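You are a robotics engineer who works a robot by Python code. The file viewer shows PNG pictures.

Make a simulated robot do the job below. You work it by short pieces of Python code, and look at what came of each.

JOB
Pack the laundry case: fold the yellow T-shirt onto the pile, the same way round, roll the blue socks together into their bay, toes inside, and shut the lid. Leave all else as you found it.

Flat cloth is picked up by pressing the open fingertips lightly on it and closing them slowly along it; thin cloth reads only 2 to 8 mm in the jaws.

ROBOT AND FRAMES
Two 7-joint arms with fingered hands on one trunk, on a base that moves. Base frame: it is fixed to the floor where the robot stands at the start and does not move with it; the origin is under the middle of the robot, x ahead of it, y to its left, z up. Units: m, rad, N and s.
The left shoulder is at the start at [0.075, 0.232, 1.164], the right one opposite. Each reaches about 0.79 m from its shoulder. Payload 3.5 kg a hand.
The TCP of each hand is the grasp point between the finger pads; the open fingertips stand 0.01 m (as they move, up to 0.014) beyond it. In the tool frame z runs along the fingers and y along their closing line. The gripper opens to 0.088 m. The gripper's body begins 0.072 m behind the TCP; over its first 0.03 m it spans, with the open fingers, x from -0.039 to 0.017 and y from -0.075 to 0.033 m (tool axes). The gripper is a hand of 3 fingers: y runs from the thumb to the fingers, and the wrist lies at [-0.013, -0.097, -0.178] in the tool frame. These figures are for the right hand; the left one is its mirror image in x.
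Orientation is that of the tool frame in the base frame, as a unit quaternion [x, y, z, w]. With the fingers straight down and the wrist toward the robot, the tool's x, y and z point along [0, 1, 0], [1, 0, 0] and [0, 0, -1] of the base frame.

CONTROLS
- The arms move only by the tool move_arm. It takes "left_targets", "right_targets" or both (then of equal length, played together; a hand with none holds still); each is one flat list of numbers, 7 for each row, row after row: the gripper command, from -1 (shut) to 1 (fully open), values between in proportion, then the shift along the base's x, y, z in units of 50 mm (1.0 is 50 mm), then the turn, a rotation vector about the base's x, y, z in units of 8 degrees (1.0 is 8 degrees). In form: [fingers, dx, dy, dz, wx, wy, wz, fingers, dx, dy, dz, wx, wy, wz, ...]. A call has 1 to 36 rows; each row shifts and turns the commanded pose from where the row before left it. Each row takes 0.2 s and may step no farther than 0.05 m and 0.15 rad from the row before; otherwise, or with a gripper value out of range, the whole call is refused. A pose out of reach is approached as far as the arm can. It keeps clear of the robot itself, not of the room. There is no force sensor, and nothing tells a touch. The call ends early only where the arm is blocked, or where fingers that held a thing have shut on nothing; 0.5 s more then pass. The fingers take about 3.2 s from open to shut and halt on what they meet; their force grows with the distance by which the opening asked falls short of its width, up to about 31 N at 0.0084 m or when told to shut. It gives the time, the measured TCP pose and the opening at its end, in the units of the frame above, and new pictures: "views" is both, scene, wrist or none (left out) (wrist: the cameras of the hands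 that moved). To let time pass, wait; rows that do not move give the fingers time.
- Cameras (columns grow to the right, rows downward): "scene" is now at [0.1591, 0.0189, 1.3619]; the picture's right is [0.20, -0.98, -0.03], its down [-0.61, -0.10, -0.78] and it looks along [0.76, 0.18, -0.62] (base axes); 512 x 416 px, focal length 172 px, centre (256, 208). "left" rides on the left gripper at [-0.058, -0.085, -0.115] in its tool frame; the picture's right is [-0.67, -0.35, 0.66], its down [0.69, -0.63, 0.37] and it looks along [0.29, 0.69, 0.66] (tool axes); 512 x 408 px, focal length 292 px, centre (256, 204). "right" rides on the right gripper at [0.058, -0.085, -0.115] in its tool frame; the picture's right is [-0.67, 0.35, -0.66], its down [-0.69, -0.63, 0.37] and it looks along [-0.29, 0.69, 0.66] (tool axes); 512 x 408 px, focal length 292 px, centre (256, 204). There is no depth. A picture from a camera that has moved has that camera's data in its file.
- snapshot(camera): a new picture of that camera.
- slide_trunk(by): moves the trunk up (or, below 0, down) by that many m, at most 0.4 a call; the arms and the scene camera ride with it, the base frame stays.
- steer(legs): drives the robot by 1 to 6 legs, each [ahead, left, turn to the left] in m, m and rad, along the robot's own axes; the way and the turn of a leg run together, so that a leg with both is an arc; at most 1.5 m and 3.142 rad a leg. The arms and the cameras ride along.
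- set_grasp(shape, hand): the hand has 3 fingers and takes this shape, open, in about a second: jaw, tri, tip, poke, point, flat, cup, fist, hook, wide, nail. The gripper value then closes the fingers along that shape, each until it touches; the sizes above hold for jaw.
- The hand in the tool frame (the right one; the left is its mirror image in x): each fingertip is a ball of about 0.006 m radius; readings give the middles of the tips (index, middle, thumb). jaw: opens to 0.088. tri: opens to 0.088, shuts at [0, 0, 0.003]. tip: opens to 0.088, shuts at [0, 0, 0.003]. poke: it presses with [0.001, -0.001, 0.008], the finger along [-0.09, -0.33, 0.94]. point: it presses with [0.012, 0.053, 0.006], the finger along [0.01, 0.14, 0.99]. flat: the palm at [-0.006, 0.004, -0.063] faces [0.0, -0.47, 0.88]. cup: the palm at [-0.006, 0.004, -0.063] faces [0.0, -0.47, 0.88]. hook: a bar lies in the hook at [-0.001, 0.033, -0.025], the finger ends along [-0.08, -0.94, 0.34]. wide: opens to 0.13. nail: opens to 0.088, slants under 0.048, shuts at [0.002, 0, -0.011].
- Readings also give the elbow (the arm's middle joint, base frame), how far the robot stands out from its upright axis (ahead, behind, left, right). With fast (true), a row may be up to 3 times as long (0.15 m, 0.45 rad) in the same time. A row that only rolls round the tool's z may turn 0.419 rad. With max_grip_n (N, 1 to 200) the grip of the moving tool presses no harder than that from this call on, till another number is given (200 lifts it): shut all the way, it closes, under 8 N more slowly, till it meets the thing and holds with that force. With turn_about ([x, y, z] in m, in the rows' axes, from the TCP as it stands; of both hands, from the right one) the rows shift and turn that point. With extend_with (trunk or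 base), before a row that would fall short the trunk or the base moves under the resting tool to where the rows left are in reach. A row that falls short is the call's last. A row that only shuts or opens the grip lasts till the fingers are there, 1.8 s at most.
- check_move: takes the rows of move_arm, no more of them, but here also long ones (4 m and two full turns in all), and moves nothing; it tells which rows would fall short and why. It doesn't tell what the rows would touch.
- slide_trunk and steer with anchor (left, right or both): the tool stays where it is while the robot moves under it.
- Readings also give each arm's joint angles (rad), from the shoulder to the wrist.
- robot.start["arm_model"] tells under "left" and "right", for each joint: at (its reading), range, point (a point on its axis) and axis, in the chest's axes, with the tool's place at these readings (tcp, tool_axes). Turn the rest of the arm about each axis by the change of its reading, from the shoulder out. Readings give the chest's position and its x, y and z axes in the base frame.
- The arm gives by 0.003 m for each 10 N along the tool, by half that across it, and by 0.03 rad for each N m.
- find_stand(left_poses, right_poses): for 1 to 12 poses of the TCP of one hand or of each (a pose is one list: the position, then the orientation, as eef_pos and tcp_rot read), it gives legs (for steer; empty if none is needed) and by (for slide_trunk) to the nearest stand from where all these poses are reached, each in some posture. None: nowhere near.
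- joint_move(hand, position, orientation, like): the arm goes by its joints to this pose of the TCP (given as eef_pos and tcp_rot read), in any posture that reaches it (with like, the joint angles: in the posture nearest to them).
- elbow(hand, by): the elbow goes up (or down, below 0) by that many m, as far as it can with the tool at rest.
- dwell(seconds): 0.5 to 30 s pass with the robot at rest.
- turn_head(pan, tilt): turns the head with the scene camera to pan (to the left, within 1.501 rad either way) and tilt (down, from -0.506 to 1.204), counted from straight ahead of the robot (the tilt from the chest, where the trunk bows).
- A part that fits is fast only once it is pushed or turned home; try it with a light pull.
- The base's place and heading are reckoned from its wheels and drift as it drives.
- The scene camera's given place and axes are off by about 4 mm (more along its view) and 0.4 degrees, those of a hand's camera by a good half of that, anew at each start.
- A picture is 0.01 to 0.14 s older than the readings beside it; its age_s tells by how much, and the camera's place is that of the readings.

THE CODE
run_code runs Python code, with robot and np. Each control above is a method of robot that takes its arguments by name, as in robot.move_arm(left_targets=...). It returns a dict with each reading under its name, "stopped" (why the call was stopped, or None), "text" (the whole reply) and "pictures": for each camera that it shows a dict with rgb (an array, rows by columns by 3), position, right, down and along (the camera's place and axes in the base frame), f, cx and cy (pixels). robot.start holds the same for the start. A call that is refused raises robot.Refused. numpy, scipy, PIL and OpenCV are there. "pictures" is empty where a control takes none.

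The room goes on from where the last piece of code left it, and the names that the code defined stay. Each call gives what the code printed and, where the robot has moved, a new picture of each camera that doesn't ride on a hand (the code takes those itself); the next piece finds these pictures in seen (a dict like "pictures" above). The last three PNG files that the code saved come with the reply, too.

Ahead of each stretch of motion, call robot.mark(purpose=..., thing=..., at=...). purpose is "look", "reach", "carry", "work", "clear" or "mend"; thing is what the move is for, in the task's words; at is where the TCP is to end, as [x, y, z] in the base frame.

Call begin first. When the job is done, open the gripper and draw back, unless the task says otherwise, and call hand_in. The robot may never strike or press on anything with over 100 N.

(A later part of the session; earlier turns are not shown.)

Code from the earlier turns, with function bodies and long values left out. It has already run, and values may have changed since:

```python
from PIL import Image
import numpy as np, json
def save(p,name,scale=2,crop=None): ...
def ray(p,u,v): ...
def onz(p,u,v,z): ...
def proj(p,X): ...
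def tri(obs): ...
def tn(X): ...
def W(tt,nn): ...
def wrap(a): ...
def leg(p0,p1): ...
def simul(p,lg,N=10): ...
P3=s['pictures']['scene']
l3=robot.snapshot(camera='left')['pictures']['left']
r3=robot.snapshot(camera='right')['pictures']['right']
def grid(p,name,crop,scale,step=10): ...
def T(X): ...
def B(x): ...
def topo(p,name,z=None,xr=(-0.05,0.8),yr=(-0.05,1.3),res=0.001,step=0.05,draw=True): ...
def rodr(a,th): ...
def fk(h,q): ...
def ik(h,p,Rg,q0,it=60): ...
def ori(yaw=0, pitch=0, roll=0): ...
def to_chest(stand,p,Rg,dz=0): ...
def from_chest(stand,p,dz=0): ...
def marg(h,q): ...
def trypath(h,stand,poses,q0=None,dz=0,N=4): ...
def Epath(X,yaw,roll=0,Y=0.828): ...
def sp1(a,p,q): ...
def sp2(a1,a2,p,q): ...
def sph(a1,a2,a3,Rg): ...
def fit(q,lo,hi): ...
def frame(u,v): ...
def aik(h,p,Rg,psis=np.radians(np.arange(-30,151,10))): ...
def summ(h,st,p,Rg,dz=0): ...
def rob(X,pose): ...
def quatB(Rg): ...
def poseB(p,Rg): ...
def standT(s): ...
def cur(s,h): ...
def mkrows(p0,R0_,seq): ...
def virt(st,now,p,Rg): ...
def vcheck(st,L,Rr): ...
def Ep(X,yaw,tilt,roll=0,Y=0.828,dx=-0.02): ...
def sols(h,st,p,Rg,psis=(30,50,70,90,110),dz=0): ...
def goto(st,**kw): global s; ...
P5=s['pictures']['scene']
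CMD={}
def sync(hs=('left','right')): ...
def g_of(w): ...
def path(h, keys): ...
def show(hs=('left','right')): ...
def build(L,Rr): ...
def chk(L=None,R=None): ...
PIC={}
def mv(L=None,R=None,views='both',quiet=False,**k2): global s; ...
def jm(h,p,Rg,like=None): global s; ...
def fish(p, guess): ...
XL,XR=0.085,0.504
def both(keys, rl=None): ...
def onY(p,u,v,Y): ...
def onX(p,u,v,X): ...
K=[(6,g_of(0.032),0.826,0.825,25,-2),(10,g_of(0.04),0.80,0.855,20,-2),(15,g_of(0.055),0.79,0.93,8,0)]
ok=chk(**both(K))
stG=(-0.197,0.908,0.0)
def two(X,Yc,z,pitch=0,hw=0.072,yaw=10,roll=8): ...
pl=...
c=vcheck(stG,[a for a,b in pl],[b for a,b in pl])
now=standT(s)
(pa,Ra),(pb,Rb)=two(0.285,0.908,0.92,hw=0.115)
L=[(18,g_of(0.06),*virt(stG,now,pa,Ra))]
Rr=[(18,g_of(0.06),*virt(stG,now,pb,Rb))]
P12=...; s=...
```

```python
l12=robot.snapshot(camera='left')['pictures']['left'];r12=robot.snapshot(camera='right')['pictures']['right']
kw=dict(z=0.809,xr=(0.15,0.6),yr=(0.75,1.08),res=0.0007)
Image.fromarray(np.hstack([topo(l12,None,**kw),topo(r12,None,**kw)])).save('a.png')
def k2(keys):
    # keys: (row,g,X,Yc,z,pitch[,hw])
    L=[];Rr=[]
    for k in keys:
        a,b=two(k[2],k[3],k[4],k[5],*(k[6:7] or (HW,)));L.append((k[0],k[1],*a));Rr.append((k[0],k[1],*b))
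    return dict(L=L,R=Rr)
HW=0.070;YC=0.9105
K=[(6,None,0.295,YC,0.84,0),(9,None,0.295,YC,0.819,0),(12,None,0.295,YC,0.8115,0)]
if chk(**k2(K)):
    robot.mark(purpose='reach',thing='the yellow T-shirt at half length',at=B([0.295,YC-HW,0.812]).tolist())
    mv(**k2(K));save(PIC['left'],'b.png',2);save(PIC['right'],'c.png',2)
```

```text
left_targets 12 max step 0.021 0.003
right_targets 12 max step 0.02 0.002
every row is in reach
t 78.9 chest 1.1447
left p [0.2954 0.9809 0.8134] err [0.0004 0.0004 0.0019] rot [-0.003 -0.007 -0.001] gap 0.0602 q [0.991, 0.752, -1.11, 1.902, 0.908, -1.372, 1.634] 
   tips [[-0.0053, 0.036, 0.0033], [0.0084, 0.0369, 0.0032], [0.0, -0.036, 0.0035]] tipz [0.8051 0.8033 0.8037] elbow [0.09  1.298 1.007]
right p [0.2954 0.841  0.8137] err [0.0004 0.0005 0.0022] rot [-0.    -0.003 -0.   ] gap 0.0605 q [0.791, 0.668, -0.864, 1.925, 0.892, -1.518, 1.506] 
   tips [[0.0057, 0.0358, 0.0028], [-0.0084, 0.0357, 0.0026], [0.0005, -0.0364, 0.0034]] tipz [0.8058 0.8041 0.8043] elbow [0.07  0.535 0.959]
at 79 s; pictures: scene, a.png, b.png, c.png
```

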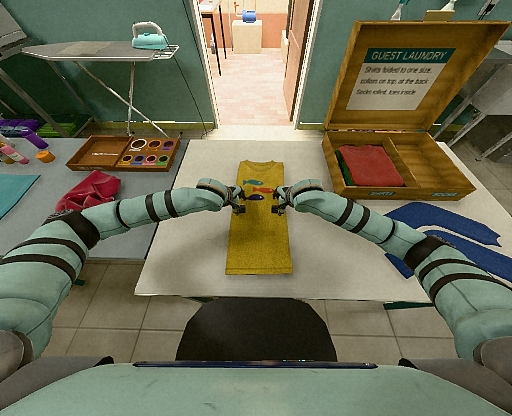

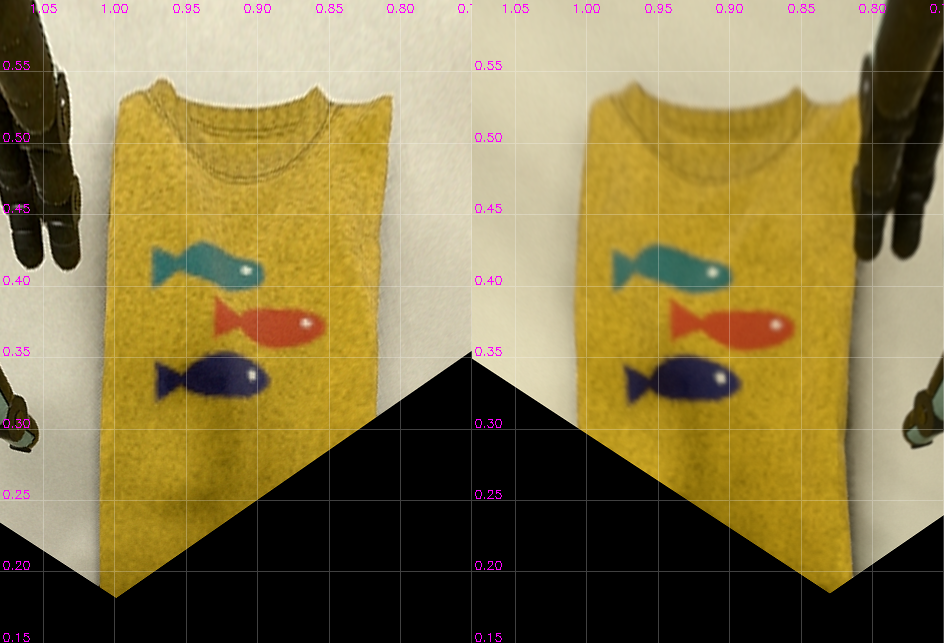

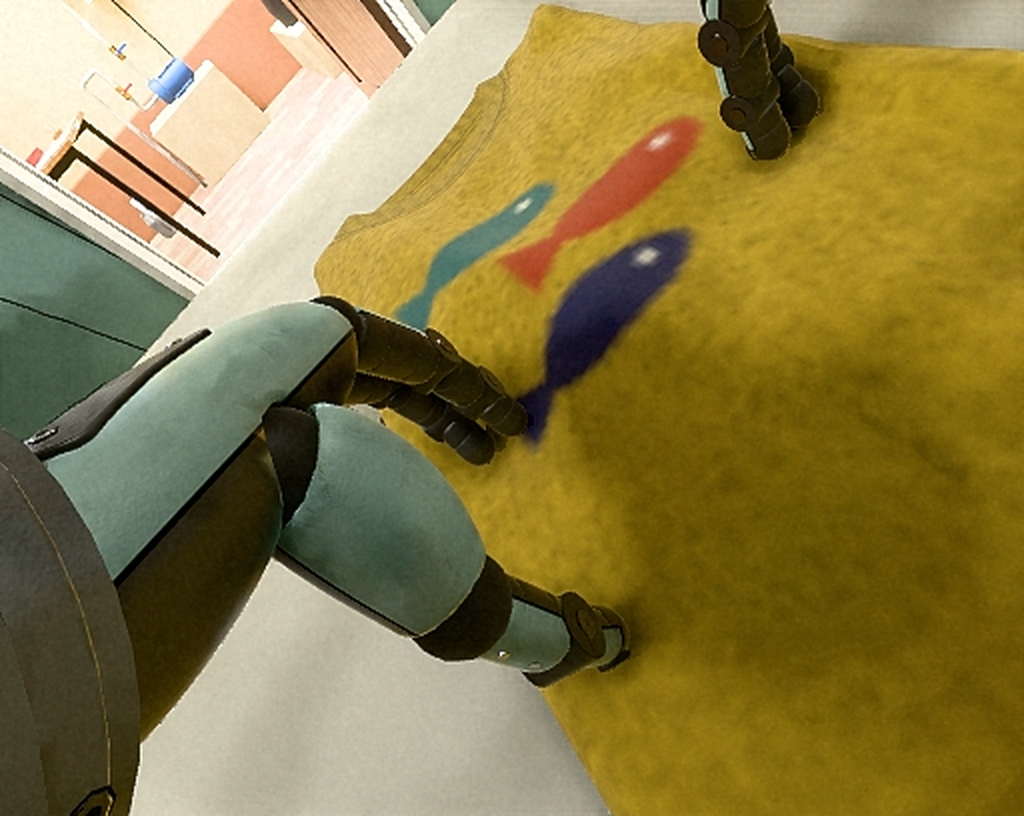

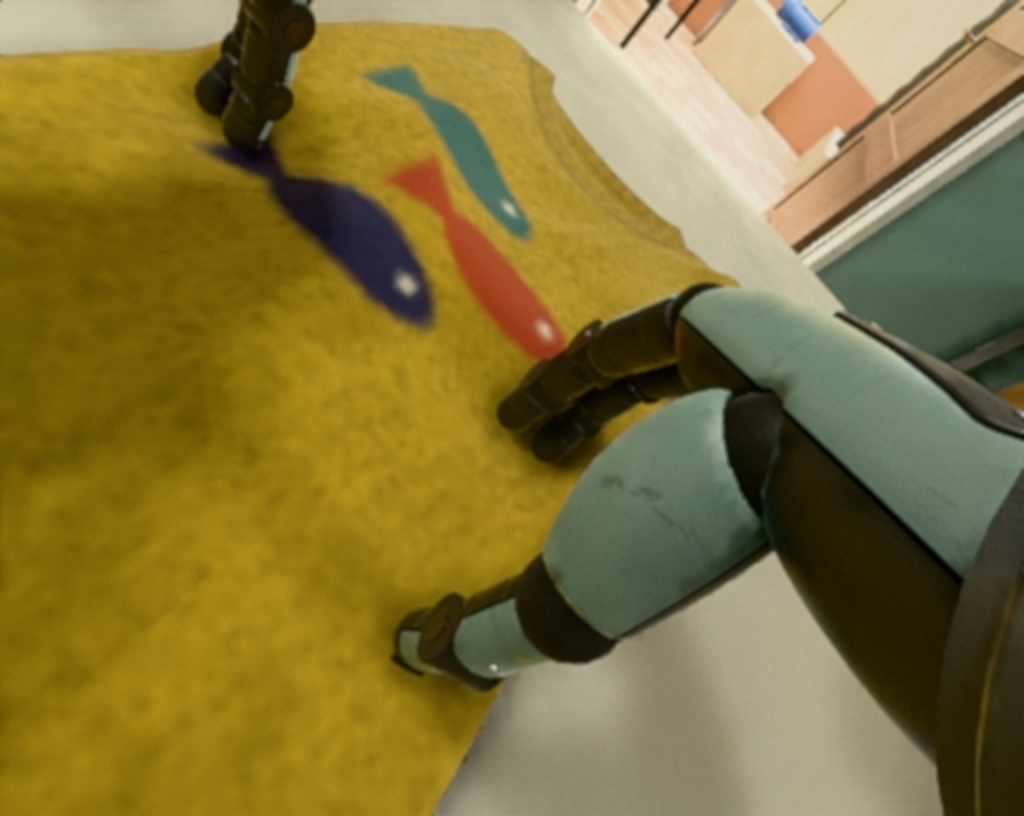

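```python
robot.mark(purpose='work',thing='pinch the yellow T-shirt at half length',at=B(CMD['right'][0]).tolist())
mv(L=[(13,-1,None,None),(14,-1,None,None)],R=[(13,-1,None,None),(14,-1,None,None)])
save(PIC['scene'],'a.png',5,(180,130,340,300));save(PIC['left'],'b.png',2);save(PIC['right'],'c.png',2)
```

```text
t 84.1 chest 1.1446
left p [0.2952 0.9798 0.8131] err [ 0.0002 -0.0007  0.0016] rot [-0.002 -0.002 -0.003] gap 0.0067 q [0.993, 0.75, -1.112, 1.901, 0.913, -1.37, 1.63] 
   tips [[-0.0035, 0.0114, 0.0029], [0.0102, 0.0077, 0.0024], [-0.0026, -0.0044, 0.0]] tipz [0.8048 0.8033 0.8075] elbow [0.09  1.298 1.007]
right p [0.2953 0.8408 0.8132] err [0.0003 0.0003 0.0017] rot [ 0.002 -0.002 -0.   ] gap 0.0102 q [0.791, 0.668, -0.864, 1.925, 0.895, -1.518, 1.506] 
   tips [[0.005, 0.0105, 0.0015], [-0.0086, 0.011, 0.0027], [0.0003, -0.006, 0.0008]] tipz [0.8064 0.8033 0.8064] elbow [0.07  0.535 0.958]
at 84 s; pictures: scene, a.png, b.png, c.png
```

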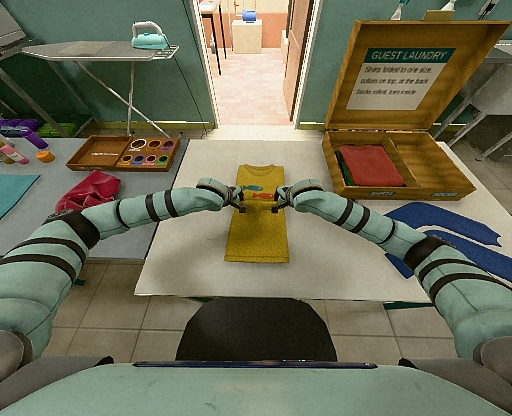

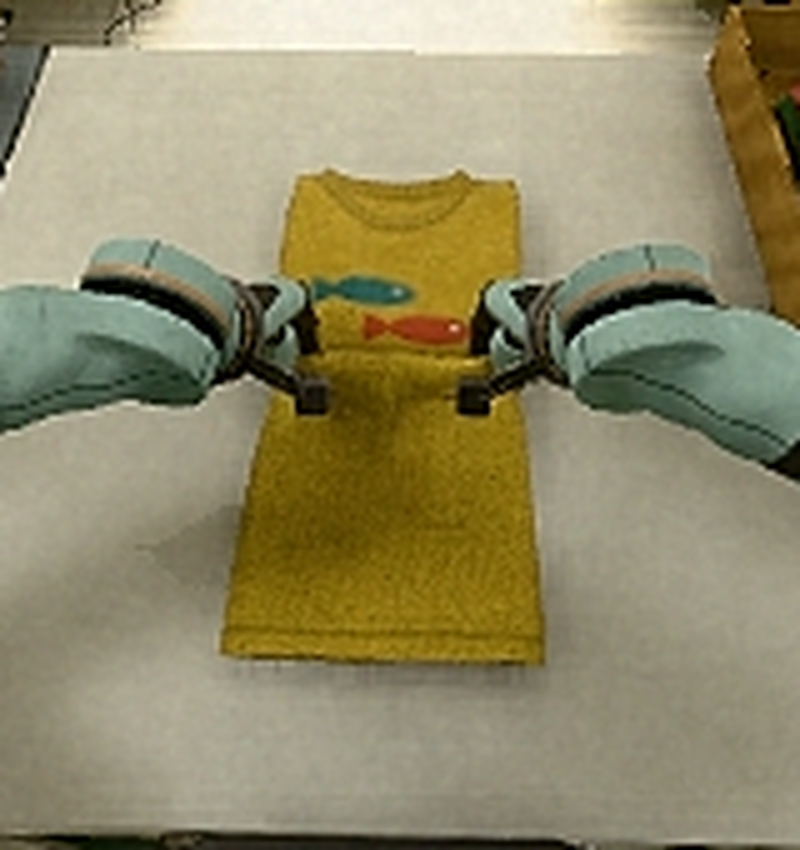

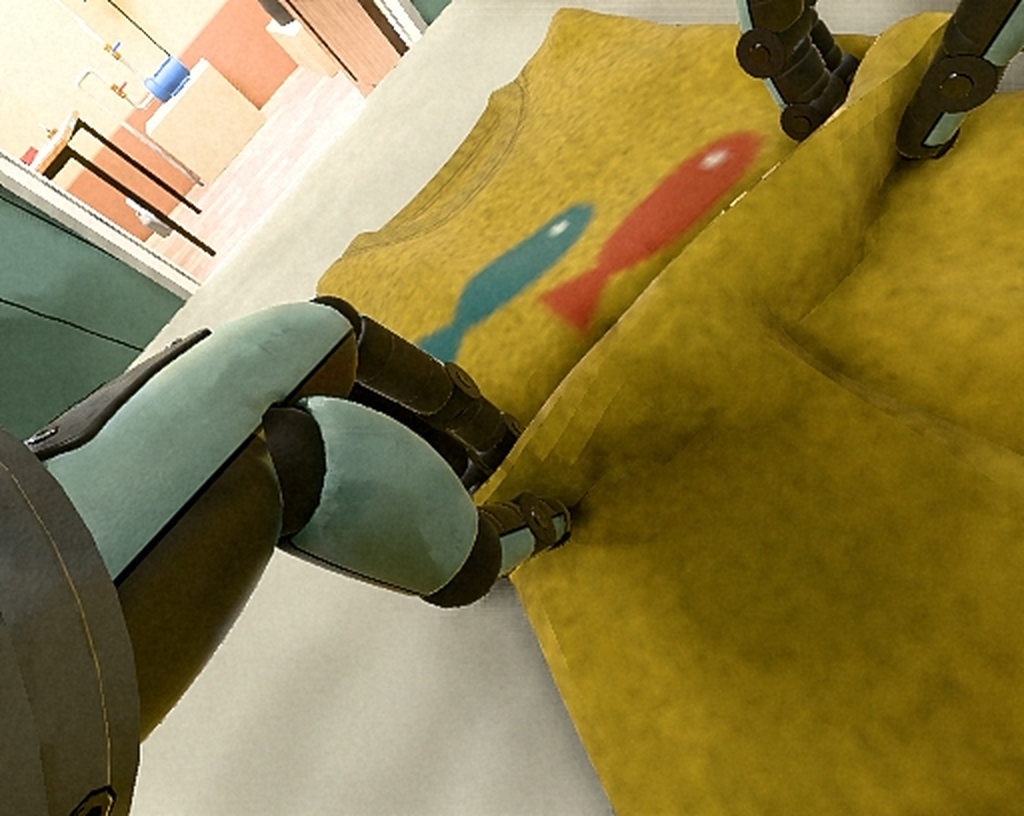

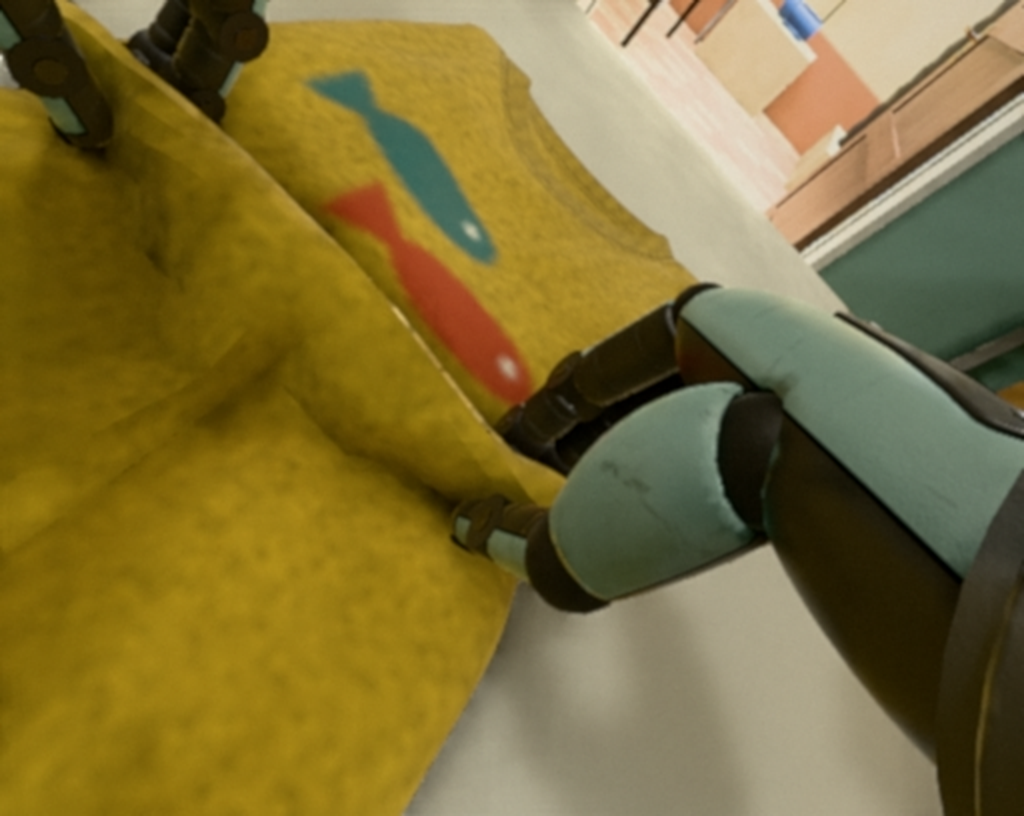

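```python
K=[(4,None,0.295,YC,0.845,0,0.071),(12,None,0.297,YC,0.99,5,0.072),(20,None,0.33,YC,1.135,20,0.072)]
if chk(**k2(K)):
    robot.mark(purpose='carry',thing='the yellow T-shirt to the pile',at=B([0.33,YC-HW,1.135]).tolist())
    mv(**k2(K));P13,l13,r13=PIC['scene'],PIC['left'],PIC['right']
    save(PIC['scene'],'a.png',4,(150,50,370,300));save(PIC['left'],'b.png',2);save(PIC['right'],'c.png',2)
```

```text
left_targets 20 max step 0.02 0.033
right_targets 20 max step 0.02 0.033
every row is in reach
t 89.3 chest 1.1445
left p [0.3303 0.9826 1.1343] err [ 0.0003  0.0001 -0.0007] rot [-0.001 -0.001 -0.   ] gap 0.0058 q [1.501, 0.96, -0.819, 2.084, 1.4, -1.696, 1.737] 
   tips [[-0.0052, 0.0115, 0.0039], [0.0092, 0.0094, 0.0023], [-0.0021, -0.0024, 0.0002]] tipz [1.1293 1.1282 1.1276] elbow [0.125 1.309 1.17 ]
right p [0.3305 0.839  1.1348] err [ 0.0005  0.0005 -0.0002] rot [0.002 0.002 0.003] gap 0.0061 q [1.323, 0.82, -0.562, 2.103, 1.426, -1.963, 1.719] 
   tips [[0.0045, 0.0108, 0.0034], [-0.0076, 0.0108, 0.0035], [0.0022, -0.005, 0.0004]] tipz [1.1299 1.1282 1.127 ] elbow [0.146 0.537 1.113]
at 90 s; pictures: scene, a.png, b.png, c.png
```

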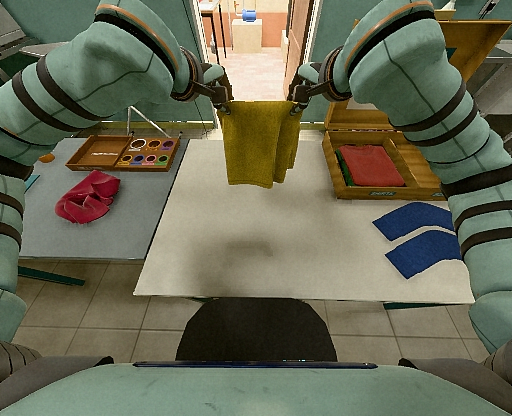

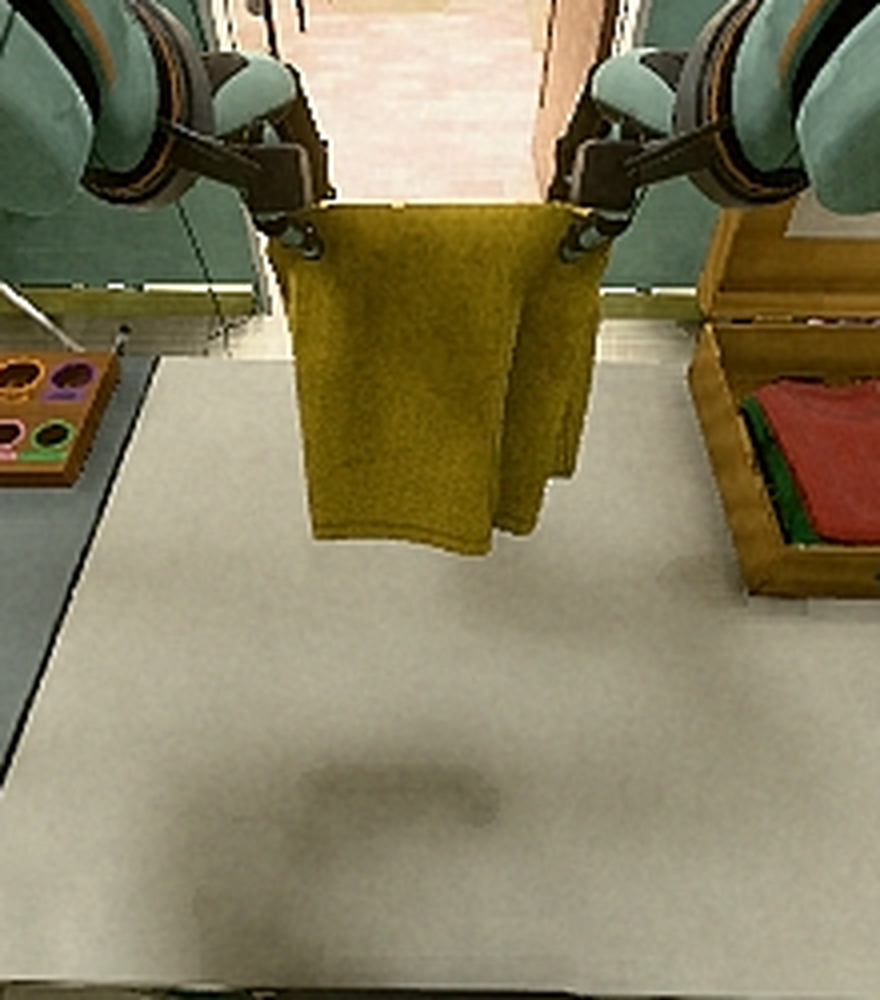

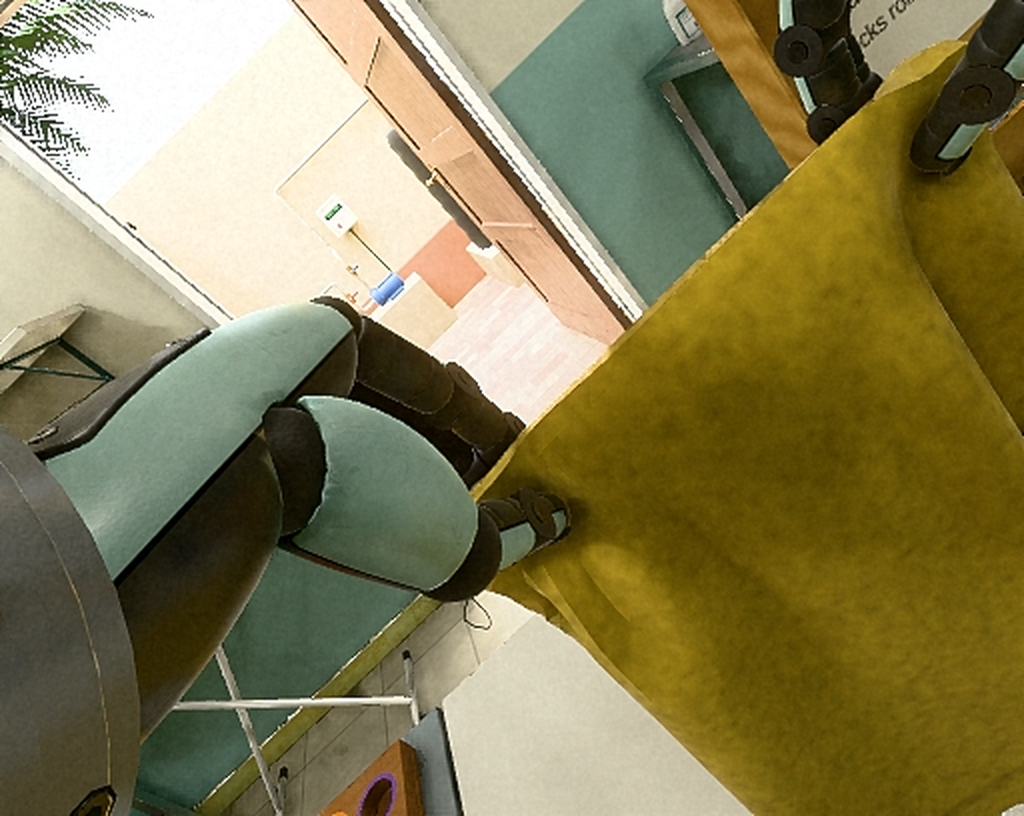

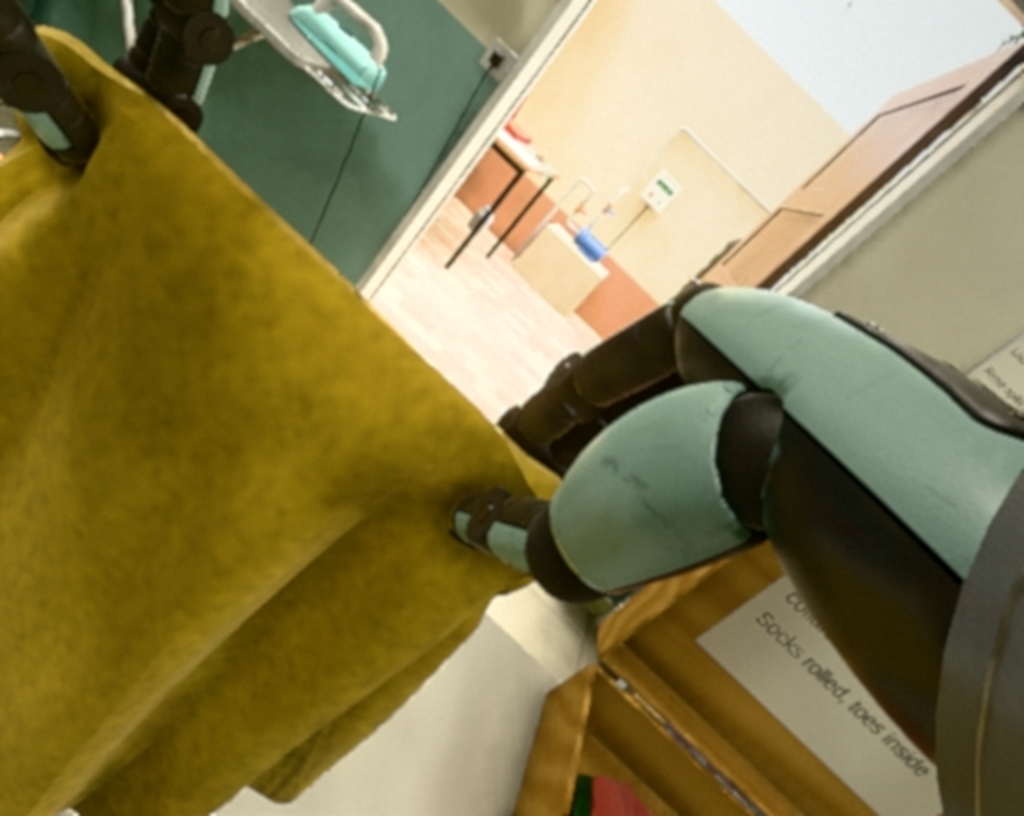

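```python
print([T(onz(P13,u,v,0.914)) for u,v in[(228,185),(272,189),(284,183),(294,169)]])
robot.mark(purpose='carry',thing='the yellow T-shirt to the pile',at=B([0.33,0.39,1.135]).tolist())
goto((-0.197,0.464,0.0));sync();show()
s2=robot.snapshot(camera='scene');P14=s2['pictures']['scene']
l14=robot.snapshot(camera='left')['pictures']['left'];r14=robot.snapshot(camera='right')['pictures']['right']
save(P14,'a.png',4,(130,30,390,300));save(l14,'b.png',2);save(r14,'c.png',2)
```

```text
[array([0.3037, 1.008 , 0.914 ]), array([0.29  , 0.8681, 0.914 ]), array([0.3155, 0.8287, 0.914 ]), array([0.3789, 0.7903, 0.914 ])]
leg [-0.005 -0.446 -0.021]
None [-0.1987  0.4575 -0.0074] -0.4232949747403403
left p [0.3325 0.5163 1.1345] err [0. 0. 0.] rot [0. 0. 0.] gap 0.0058 q [1.501, 0.96, -0.817, 2.082, 1.4, -1.695, 1.735] 
   tips [[-0.0052, 0.0115, 0.0039], [0.0092, 0.0094, 0.0023], [-0.0021, -0.0024, 0.0002]] tipz [1.1295 1.1284 1.1278] elbow [0.136 0.849 1.17 ]
right p [0.3281 0.3722 1.1346] err [0. 0. 0.] rot [0. 0. 0.] gap 0.0061 q [1.321, 0.822, -0.56, 2.105, 1.428, -1.965, 1.721] 
   tips [[0.0045, 0.0108, 0.0034], [-0.0076, 0.0108, 0.0035], [0.0022, -0.005, 0.0004]] tipz [1.1297 1.128  1.1268] elbow [0.136 0.076 1.113]
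at 94 s; pictures: scene, a.png, b.png, c.png
```

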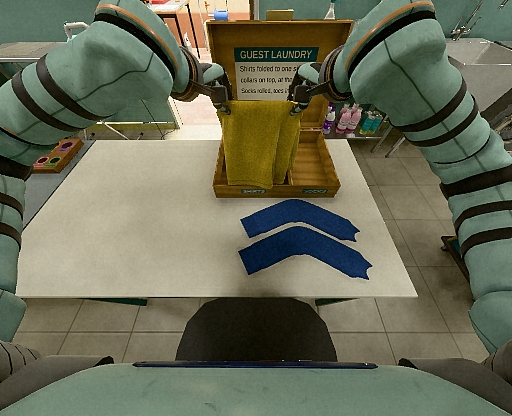

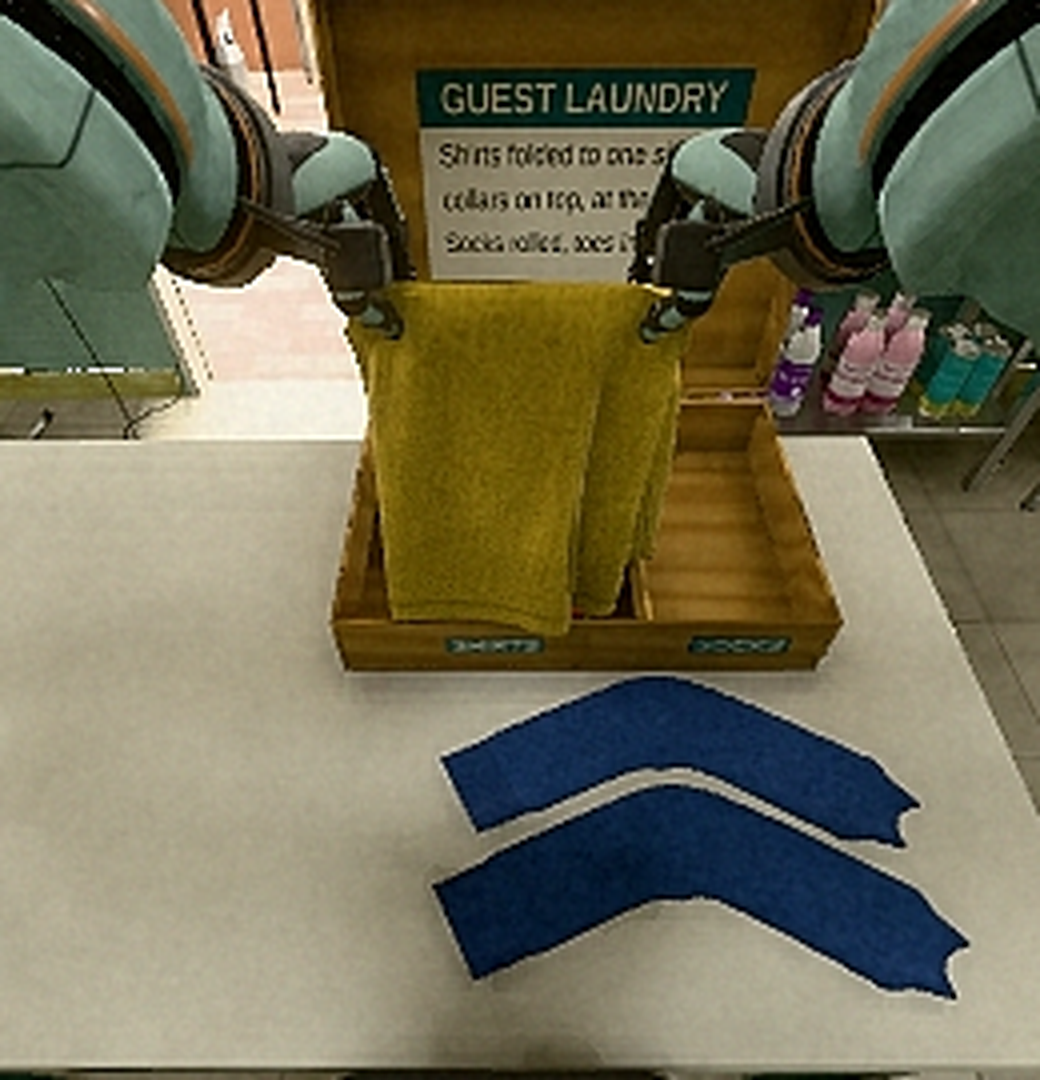

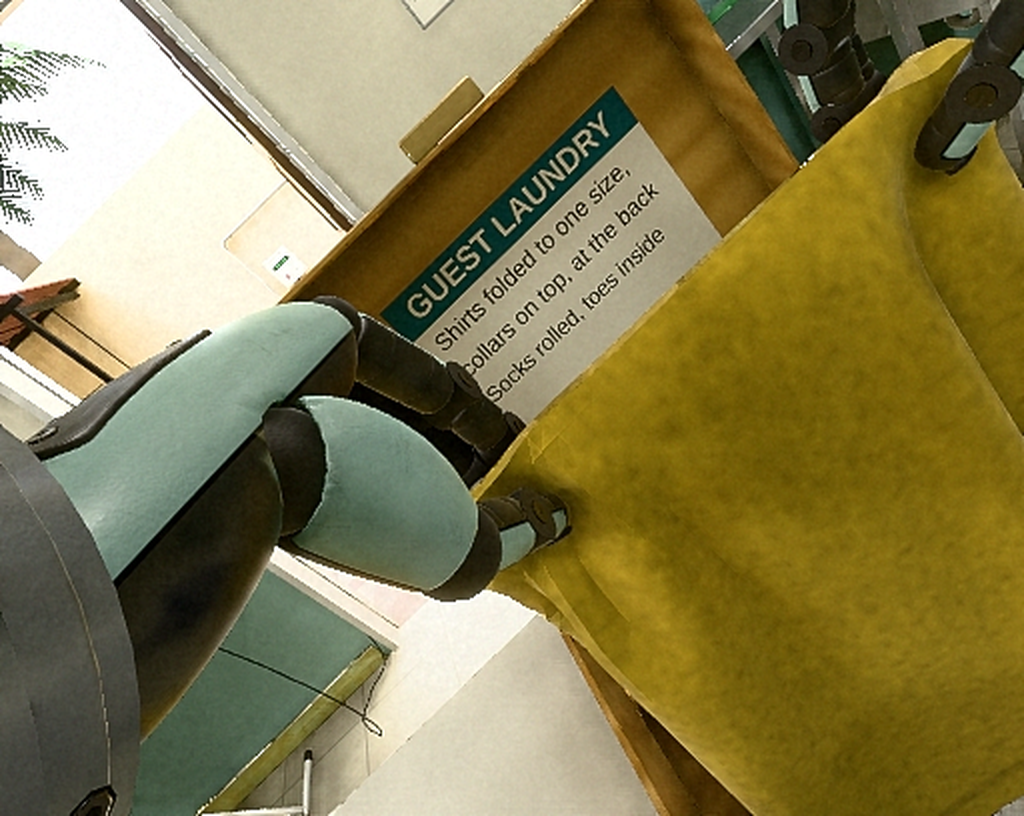

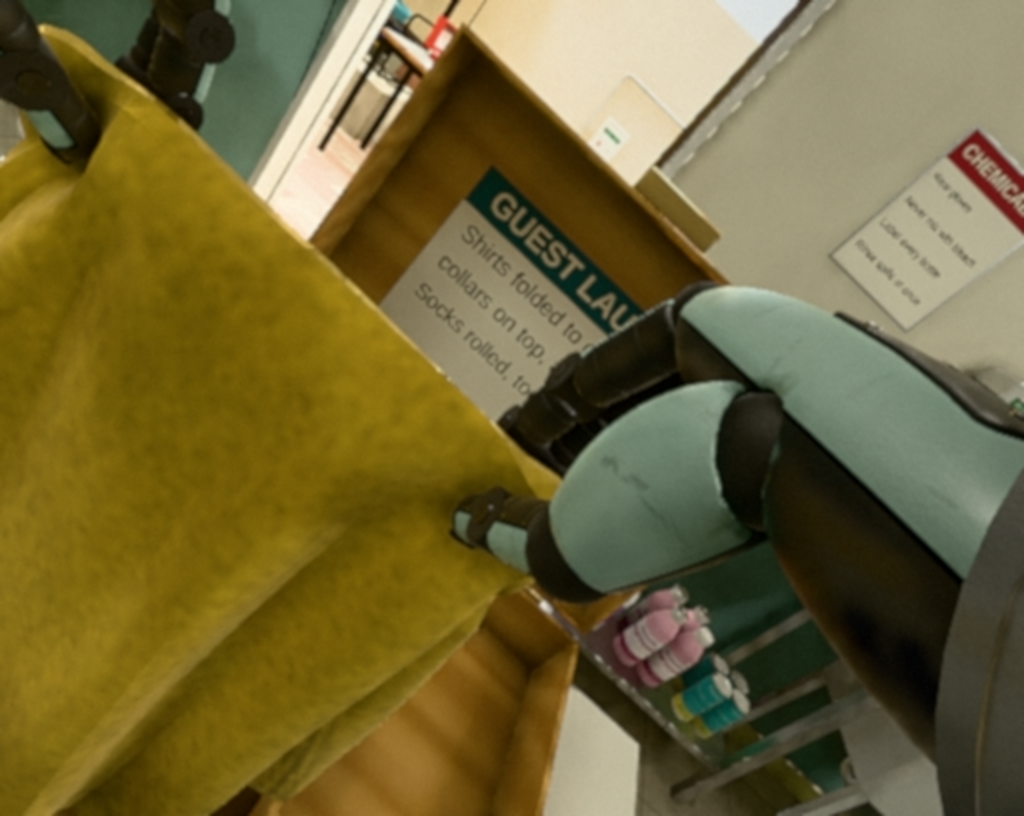

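```python
for nm,p,pp in[('P14',P14,[(216.25,197.5),(333.75,197)]),('P3',P3,[(673/3,573/3),(965/3,567/3)]),('l3',l3,[(355,186.8)]),('r3',r3,[(76,85),(226,220)]),('P12',P12,[(1010/3,597/3)]),('P5',P5,[(700/2,415/2)])]:
    print(nm,[T(onz(p,u,v,0.80)) for u,v in pp])
X,e=tri([(r14,285/2,801/2),(P14,130+653/4,30+558/4)]);print('collar half corner',T(X),e)
X,e=tri([(r14,465/2,24/2),(P14,199.5,20.5)]);print('lid L',T(X),e)
X,e=tri([(r14,578/2,645/2),(P14,130+768/4,30+402/4)]);print('case BR',T(X),e)
X,e=tri([(r14,639/2,743/2),(P14,130+864/4,30+436/4)]);print('table BR',T(X),e)
X,e=tri([(r14,492/2,167/2),(P14,130+417/4,30+70/4),(l14,381/2,315/2)]);print('card TL',T(X),e)
X,e=tri([(P14,130+756/4,30+68/4),(l14,614/2,86/2)]);print('card TR',T(X),e)
for z in(0.83,0.835,0.84): print(z,[T(onz(P3,u/3,v/3,z))[:2] for u,v in[(711,462),(817,459)]],[T(onz(P5,u/2,v/2,z))[:2] for u,v in[(747,316),(847,338),(862,428),(748,402)]],[T(onz(l3,u,v,z))[:2] for u,v in [(305.5,114),(357,53),(425,79),(356,150)]])
save(P14,'a.png',6,(180,0,380,120))
```

```text
P14 [array([0.3408, 0.6075, 0.8   ]), array([0.3401, 0.1536, 0.8   ])]
P3 [array([0.3414, 0.6099, 0.8   ]), array([0.3429, 0.152 , 0.8   ])]
l3 [array([0.3445, 0.6117, 0.8   ])]
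r3 [array([0.3406, 0.6121, 0.8   ]), array([0.3455, 0.1619, 0.8   ])]
P12 [array([0.3381, 0.6097, 0.8   ])]
P5 [array([0.3426, 0.611 , 0.8   ])]
collar half corner [0.3536 0.3348 0.9338] [array([1.2, 1.4]), array([-0.5, -0. ])]
lid L [0.7719 0.6347 1.1968] [array([-1.9,  0.5]), array([ 0.4, -1.3])]
case BR [0.705  0.1357 0.8412] [array([0.8, 0.1]), array([-0.3,  0.2])]
table BR [ 0.7262 -0.0148  0.78  ] [array([ 0., -0.]), array([-0.,  0.])]
card TL [0.7428 0.5295 1.1333] [array([ 0.8, -0.2]), array([-0.6,  0.4]), array([ 0.6, -0.4])]
card TR [0.7692 0.224  1.1283] [array([0., 0.]), array([-0., -0.])]
0.83 [array([0.6101, 0.5608]), array([0.6152, 0.3629])] [array([0.6078, 0.5552]), array([0.6297, 0.355 ]), array([0.4052, 0.3515]), array([0.381 , 0.5451])] [array([0.6084, 0.5622]), array([0.6193, 0.3674]), array([0.3962, 0.3641]), array([0.3919, 0.5536])]
0.835 [array([0.6017, 0.56  ]), array([0.6068, 0.364 ])] [array([0.6009, 0.5581]), array([0.6226, 0.3599]), array([0.4004, 0.3564]), array([0.3764, 0.5481])] [array([0.6021, 0.5627]), array([0.613 , 0.3697]), array([0.392 , 0.3664]), array([0.3877, 0.5542])]
0.84 [array([0.5934, 0.5592]), array([0.5984, 0.3651])] [array([0.594, 0.561]), array([0.6155, 0.3648]), array([0.3955, 0.3613]), array([0.3717, 0.5511])] [array([0.5959, 0.5632]), array([0.6066, 0.3721]), array([0.3877, 0.3688]), array([0.3835, 0.5547])]
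at 94 s; pictures: a.png
```

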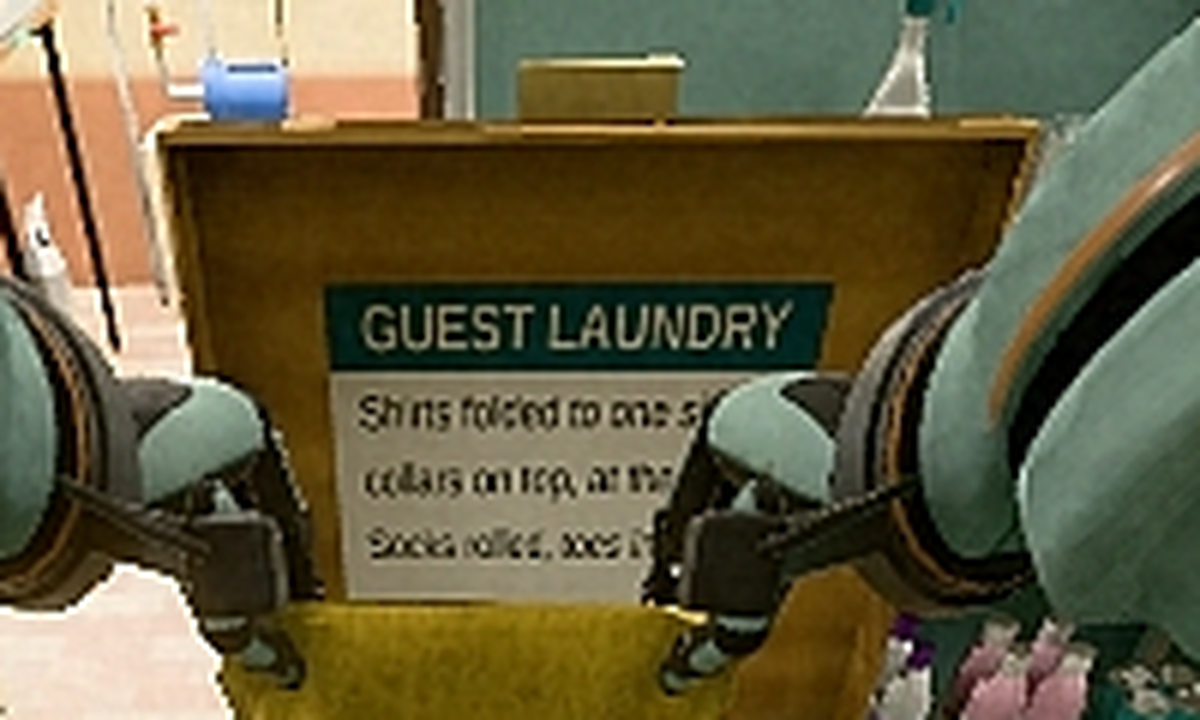

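```python
YC=0.460;HW=0.073
K=[(8,None,0.47,YC,1.135,33),(18,None,0.61,YC,1.085,48)]
if chk(**k2(K+[(21,None,0.625,YC,1.06,50)])):
    robot.mark(purpose='carry',thing='the yellow T-shirt to the pile',at=B([0.61,YC-HW,1.085]).tolist())
    mv(**k2(K));P15,l15,r15=PIC['scene'],PIC['left'],PIC['right']
    save(PIC['scene'],'a.png',6,(180,40,350,210));save(PIC['left'],'b.png',2);save(PIC['right'],'c.png',2)
```

```text
left_targets 21 max step 0.019 0.028
right_targets 21 max step 0.019 0.029
every row is in reach
t 97.7 chest 1.1445
left p [0.6101 0.5346 1.0844] err [ 0.0001  0.0016 -0.0006] rot [-0.001  0.001 -0.001] gap 0.0045 q [1.401, 0.517, -0.792, 0.939, 0.363, -0.459, 1.082] 
   tips [[-0.0052, 0.0115, 0.0039], [0.0108, 0.0078, 0.0033], [-0.0028, -0.0016, 0.0006]] tipz [1.0848 1.081  1.0771] elbow [0.17  0.742 1.095]
right p [0.6105 0.3883 1.0848] err [ 0.0005  0.0013 -0.0002] rot [-0.004 -0.     0.001] gap 0.0058 q [1.384, 0.417, -0.641, 0.887, 0.379, -0.468, 0.894] 
   tips [[0.0053, 0.012, 0.0043], [-0.0076, 0.0108, 0.0035], [0.0031, -0.0033, -0.0008]] tipz [1.0853 1.0838 1.0772] elbow [0.167 0.192 1.083]
at 98 s; pictures: scene, a.png, b.png, c.png
```

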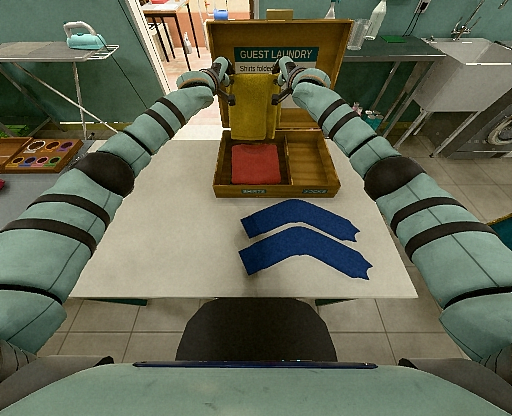

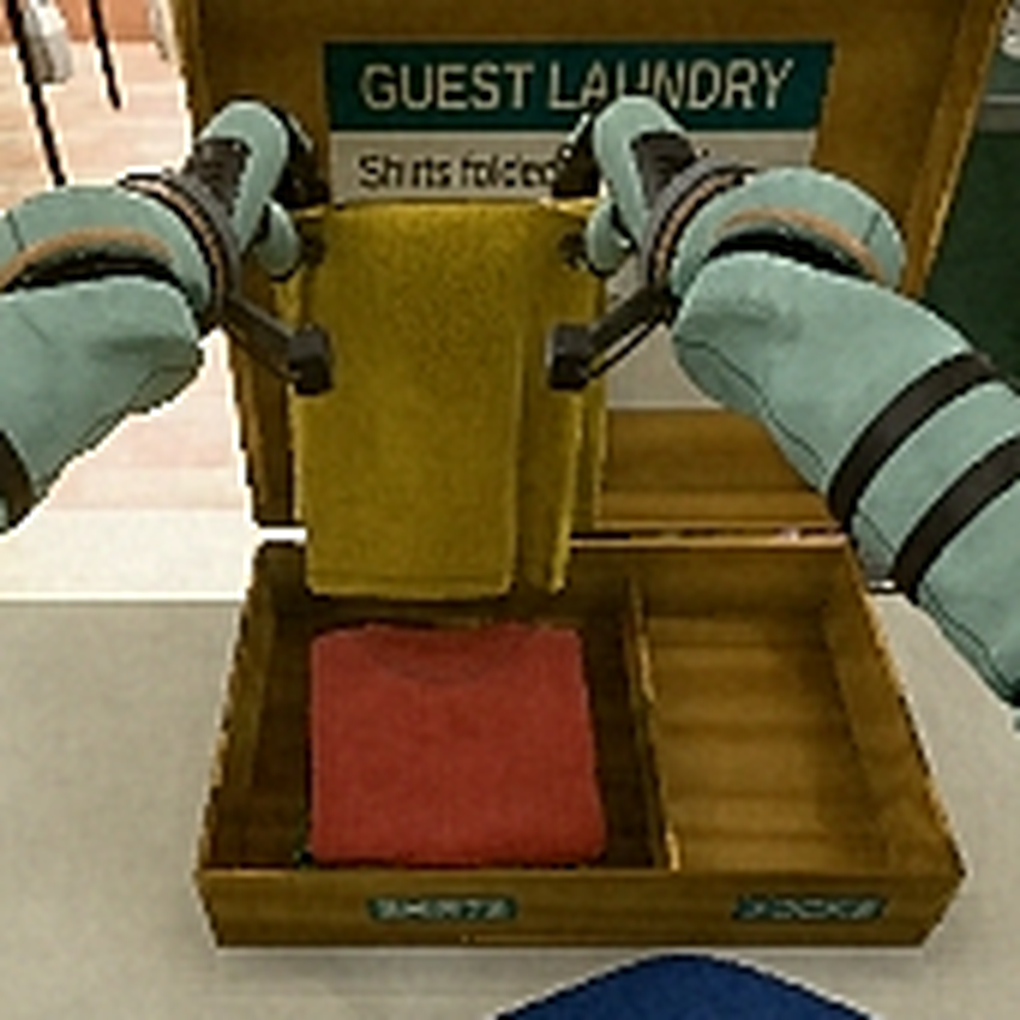

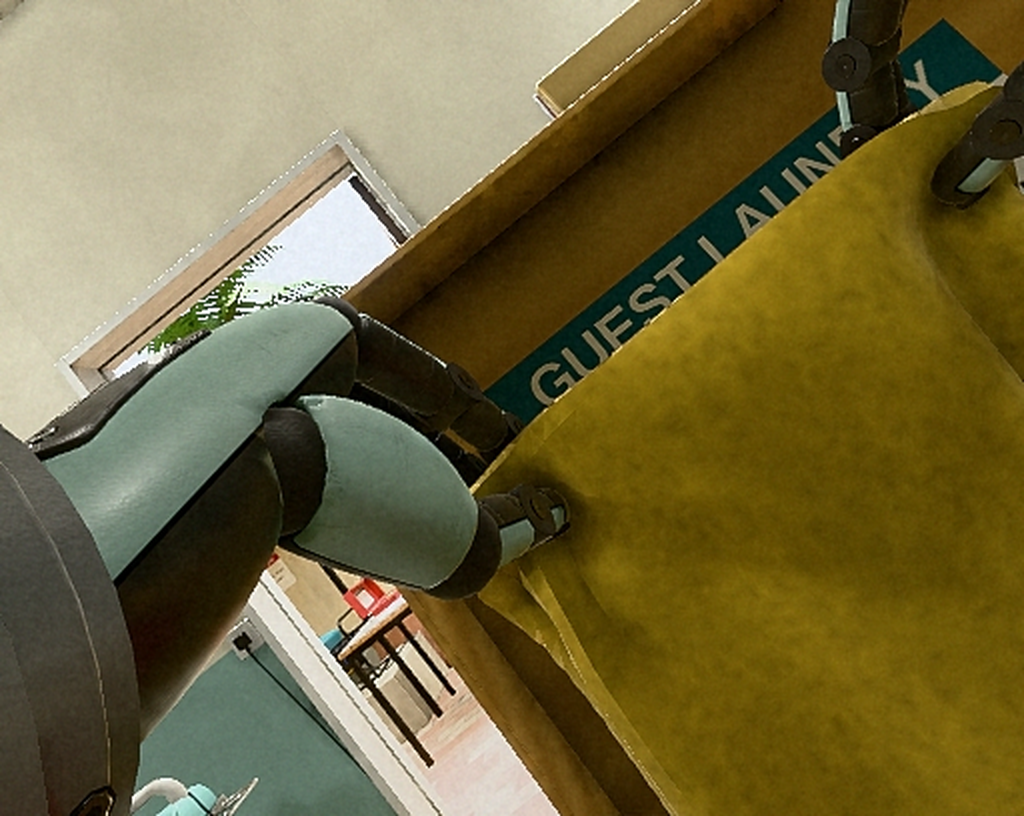

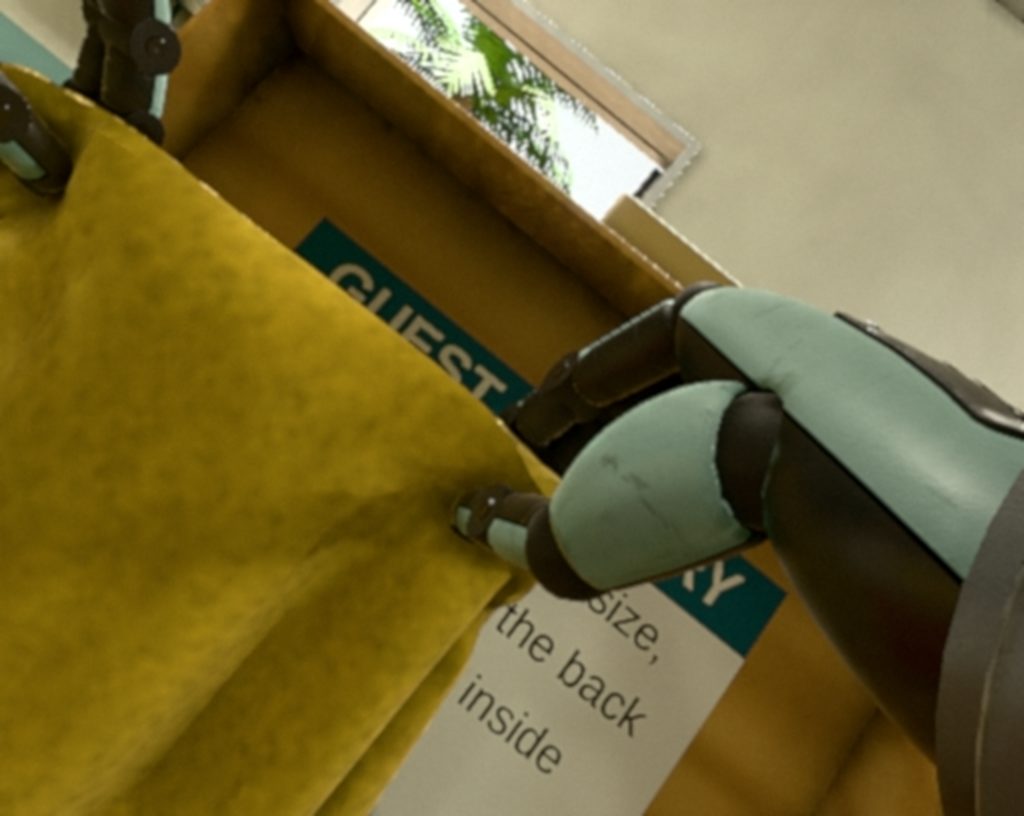

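```python
print([T(onz(P15,180+u/6,40+v/6,0.837))[:2] for u,v in[(311,635),(580,630),(606,855),(313,860)]])
print([T(onz(P15,180+u/6,40+v/6,0.862))[:2] for u,v in[(309,590),(510,595),(563,590)]])
YC=0.461
K=[(3,None,0.622,YC,1.064,49),(6,None,0.598,YC,1.035,45),(12,None,0.525,YC,0.965,34),(18,None,0.452,YC,0.897,20),(23,None,0.408,YC,0.861,12)]
if chk(**k2(K)):
    robot.mark(purpose='carry',thing='the yellow T-shirt onto the pile',at=B([0.408,YC-HW,0.861]).tolist())
    mv(**k2(K));P16,l16,r16=PIC['scene'],PIC['left'],PIC['right']
    save(PIC['scene'],'a.png',6,(180,70,350,240));save(PIC['left'],'b.png',2);save(PIC['right'],'c.png',2)
```

```text
[array([0.6005, 0.5606]), array([0.6049, 0.359 ]), array([0.3831, 0.3585]), array([0.3802, 0.5442])]
[array([0.6192, 0.5604]), array([0.6123, 0.4124]), array([0.6179, 0.3732])]
left_targets 23 max step 0.018 0.041
right_targets 23 max step 0.018 0.041
every row is in reach
t 104.6 chest 1.1446
left p [0.4078 0.535  0.8636] err [-0.0002  0.001   0.0026] rot [-0.    -0.007  0.001] gap 0.0026 q [0.986, 0.675, -0.878, 1.656, 0.785, -1.197, 1.339] 
   tips [[-0.0062, 0.0103, 0.0038], [0.0114, 0.0068, 0.0027], [-0.0033, -0.0039, 0.0005]] tipz [0.857  0.8549 0.8567] elbow [0.106 0.822 1.   ]
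right p [0.4082 0.3898 0.8644] err [0.0002 0.0018 0.0034] rot [ 0.001 -0.006 -0.001] gap 0.0026 q [0.885, 0.506, -0.677, 1.62, 0.744, -1.297, 1.171] 
   tips [[0.0034, 0.0103, 0.0034], [-0.0136, 0.0083, 0.003], [0.001, -0.0059, 0.0017]] tipz [0.8578 0.8554 0.8556] elbow [0.089 0.125 0.96 ]
at 105 s; pictures: scene, a.png, b.png, c.png
```

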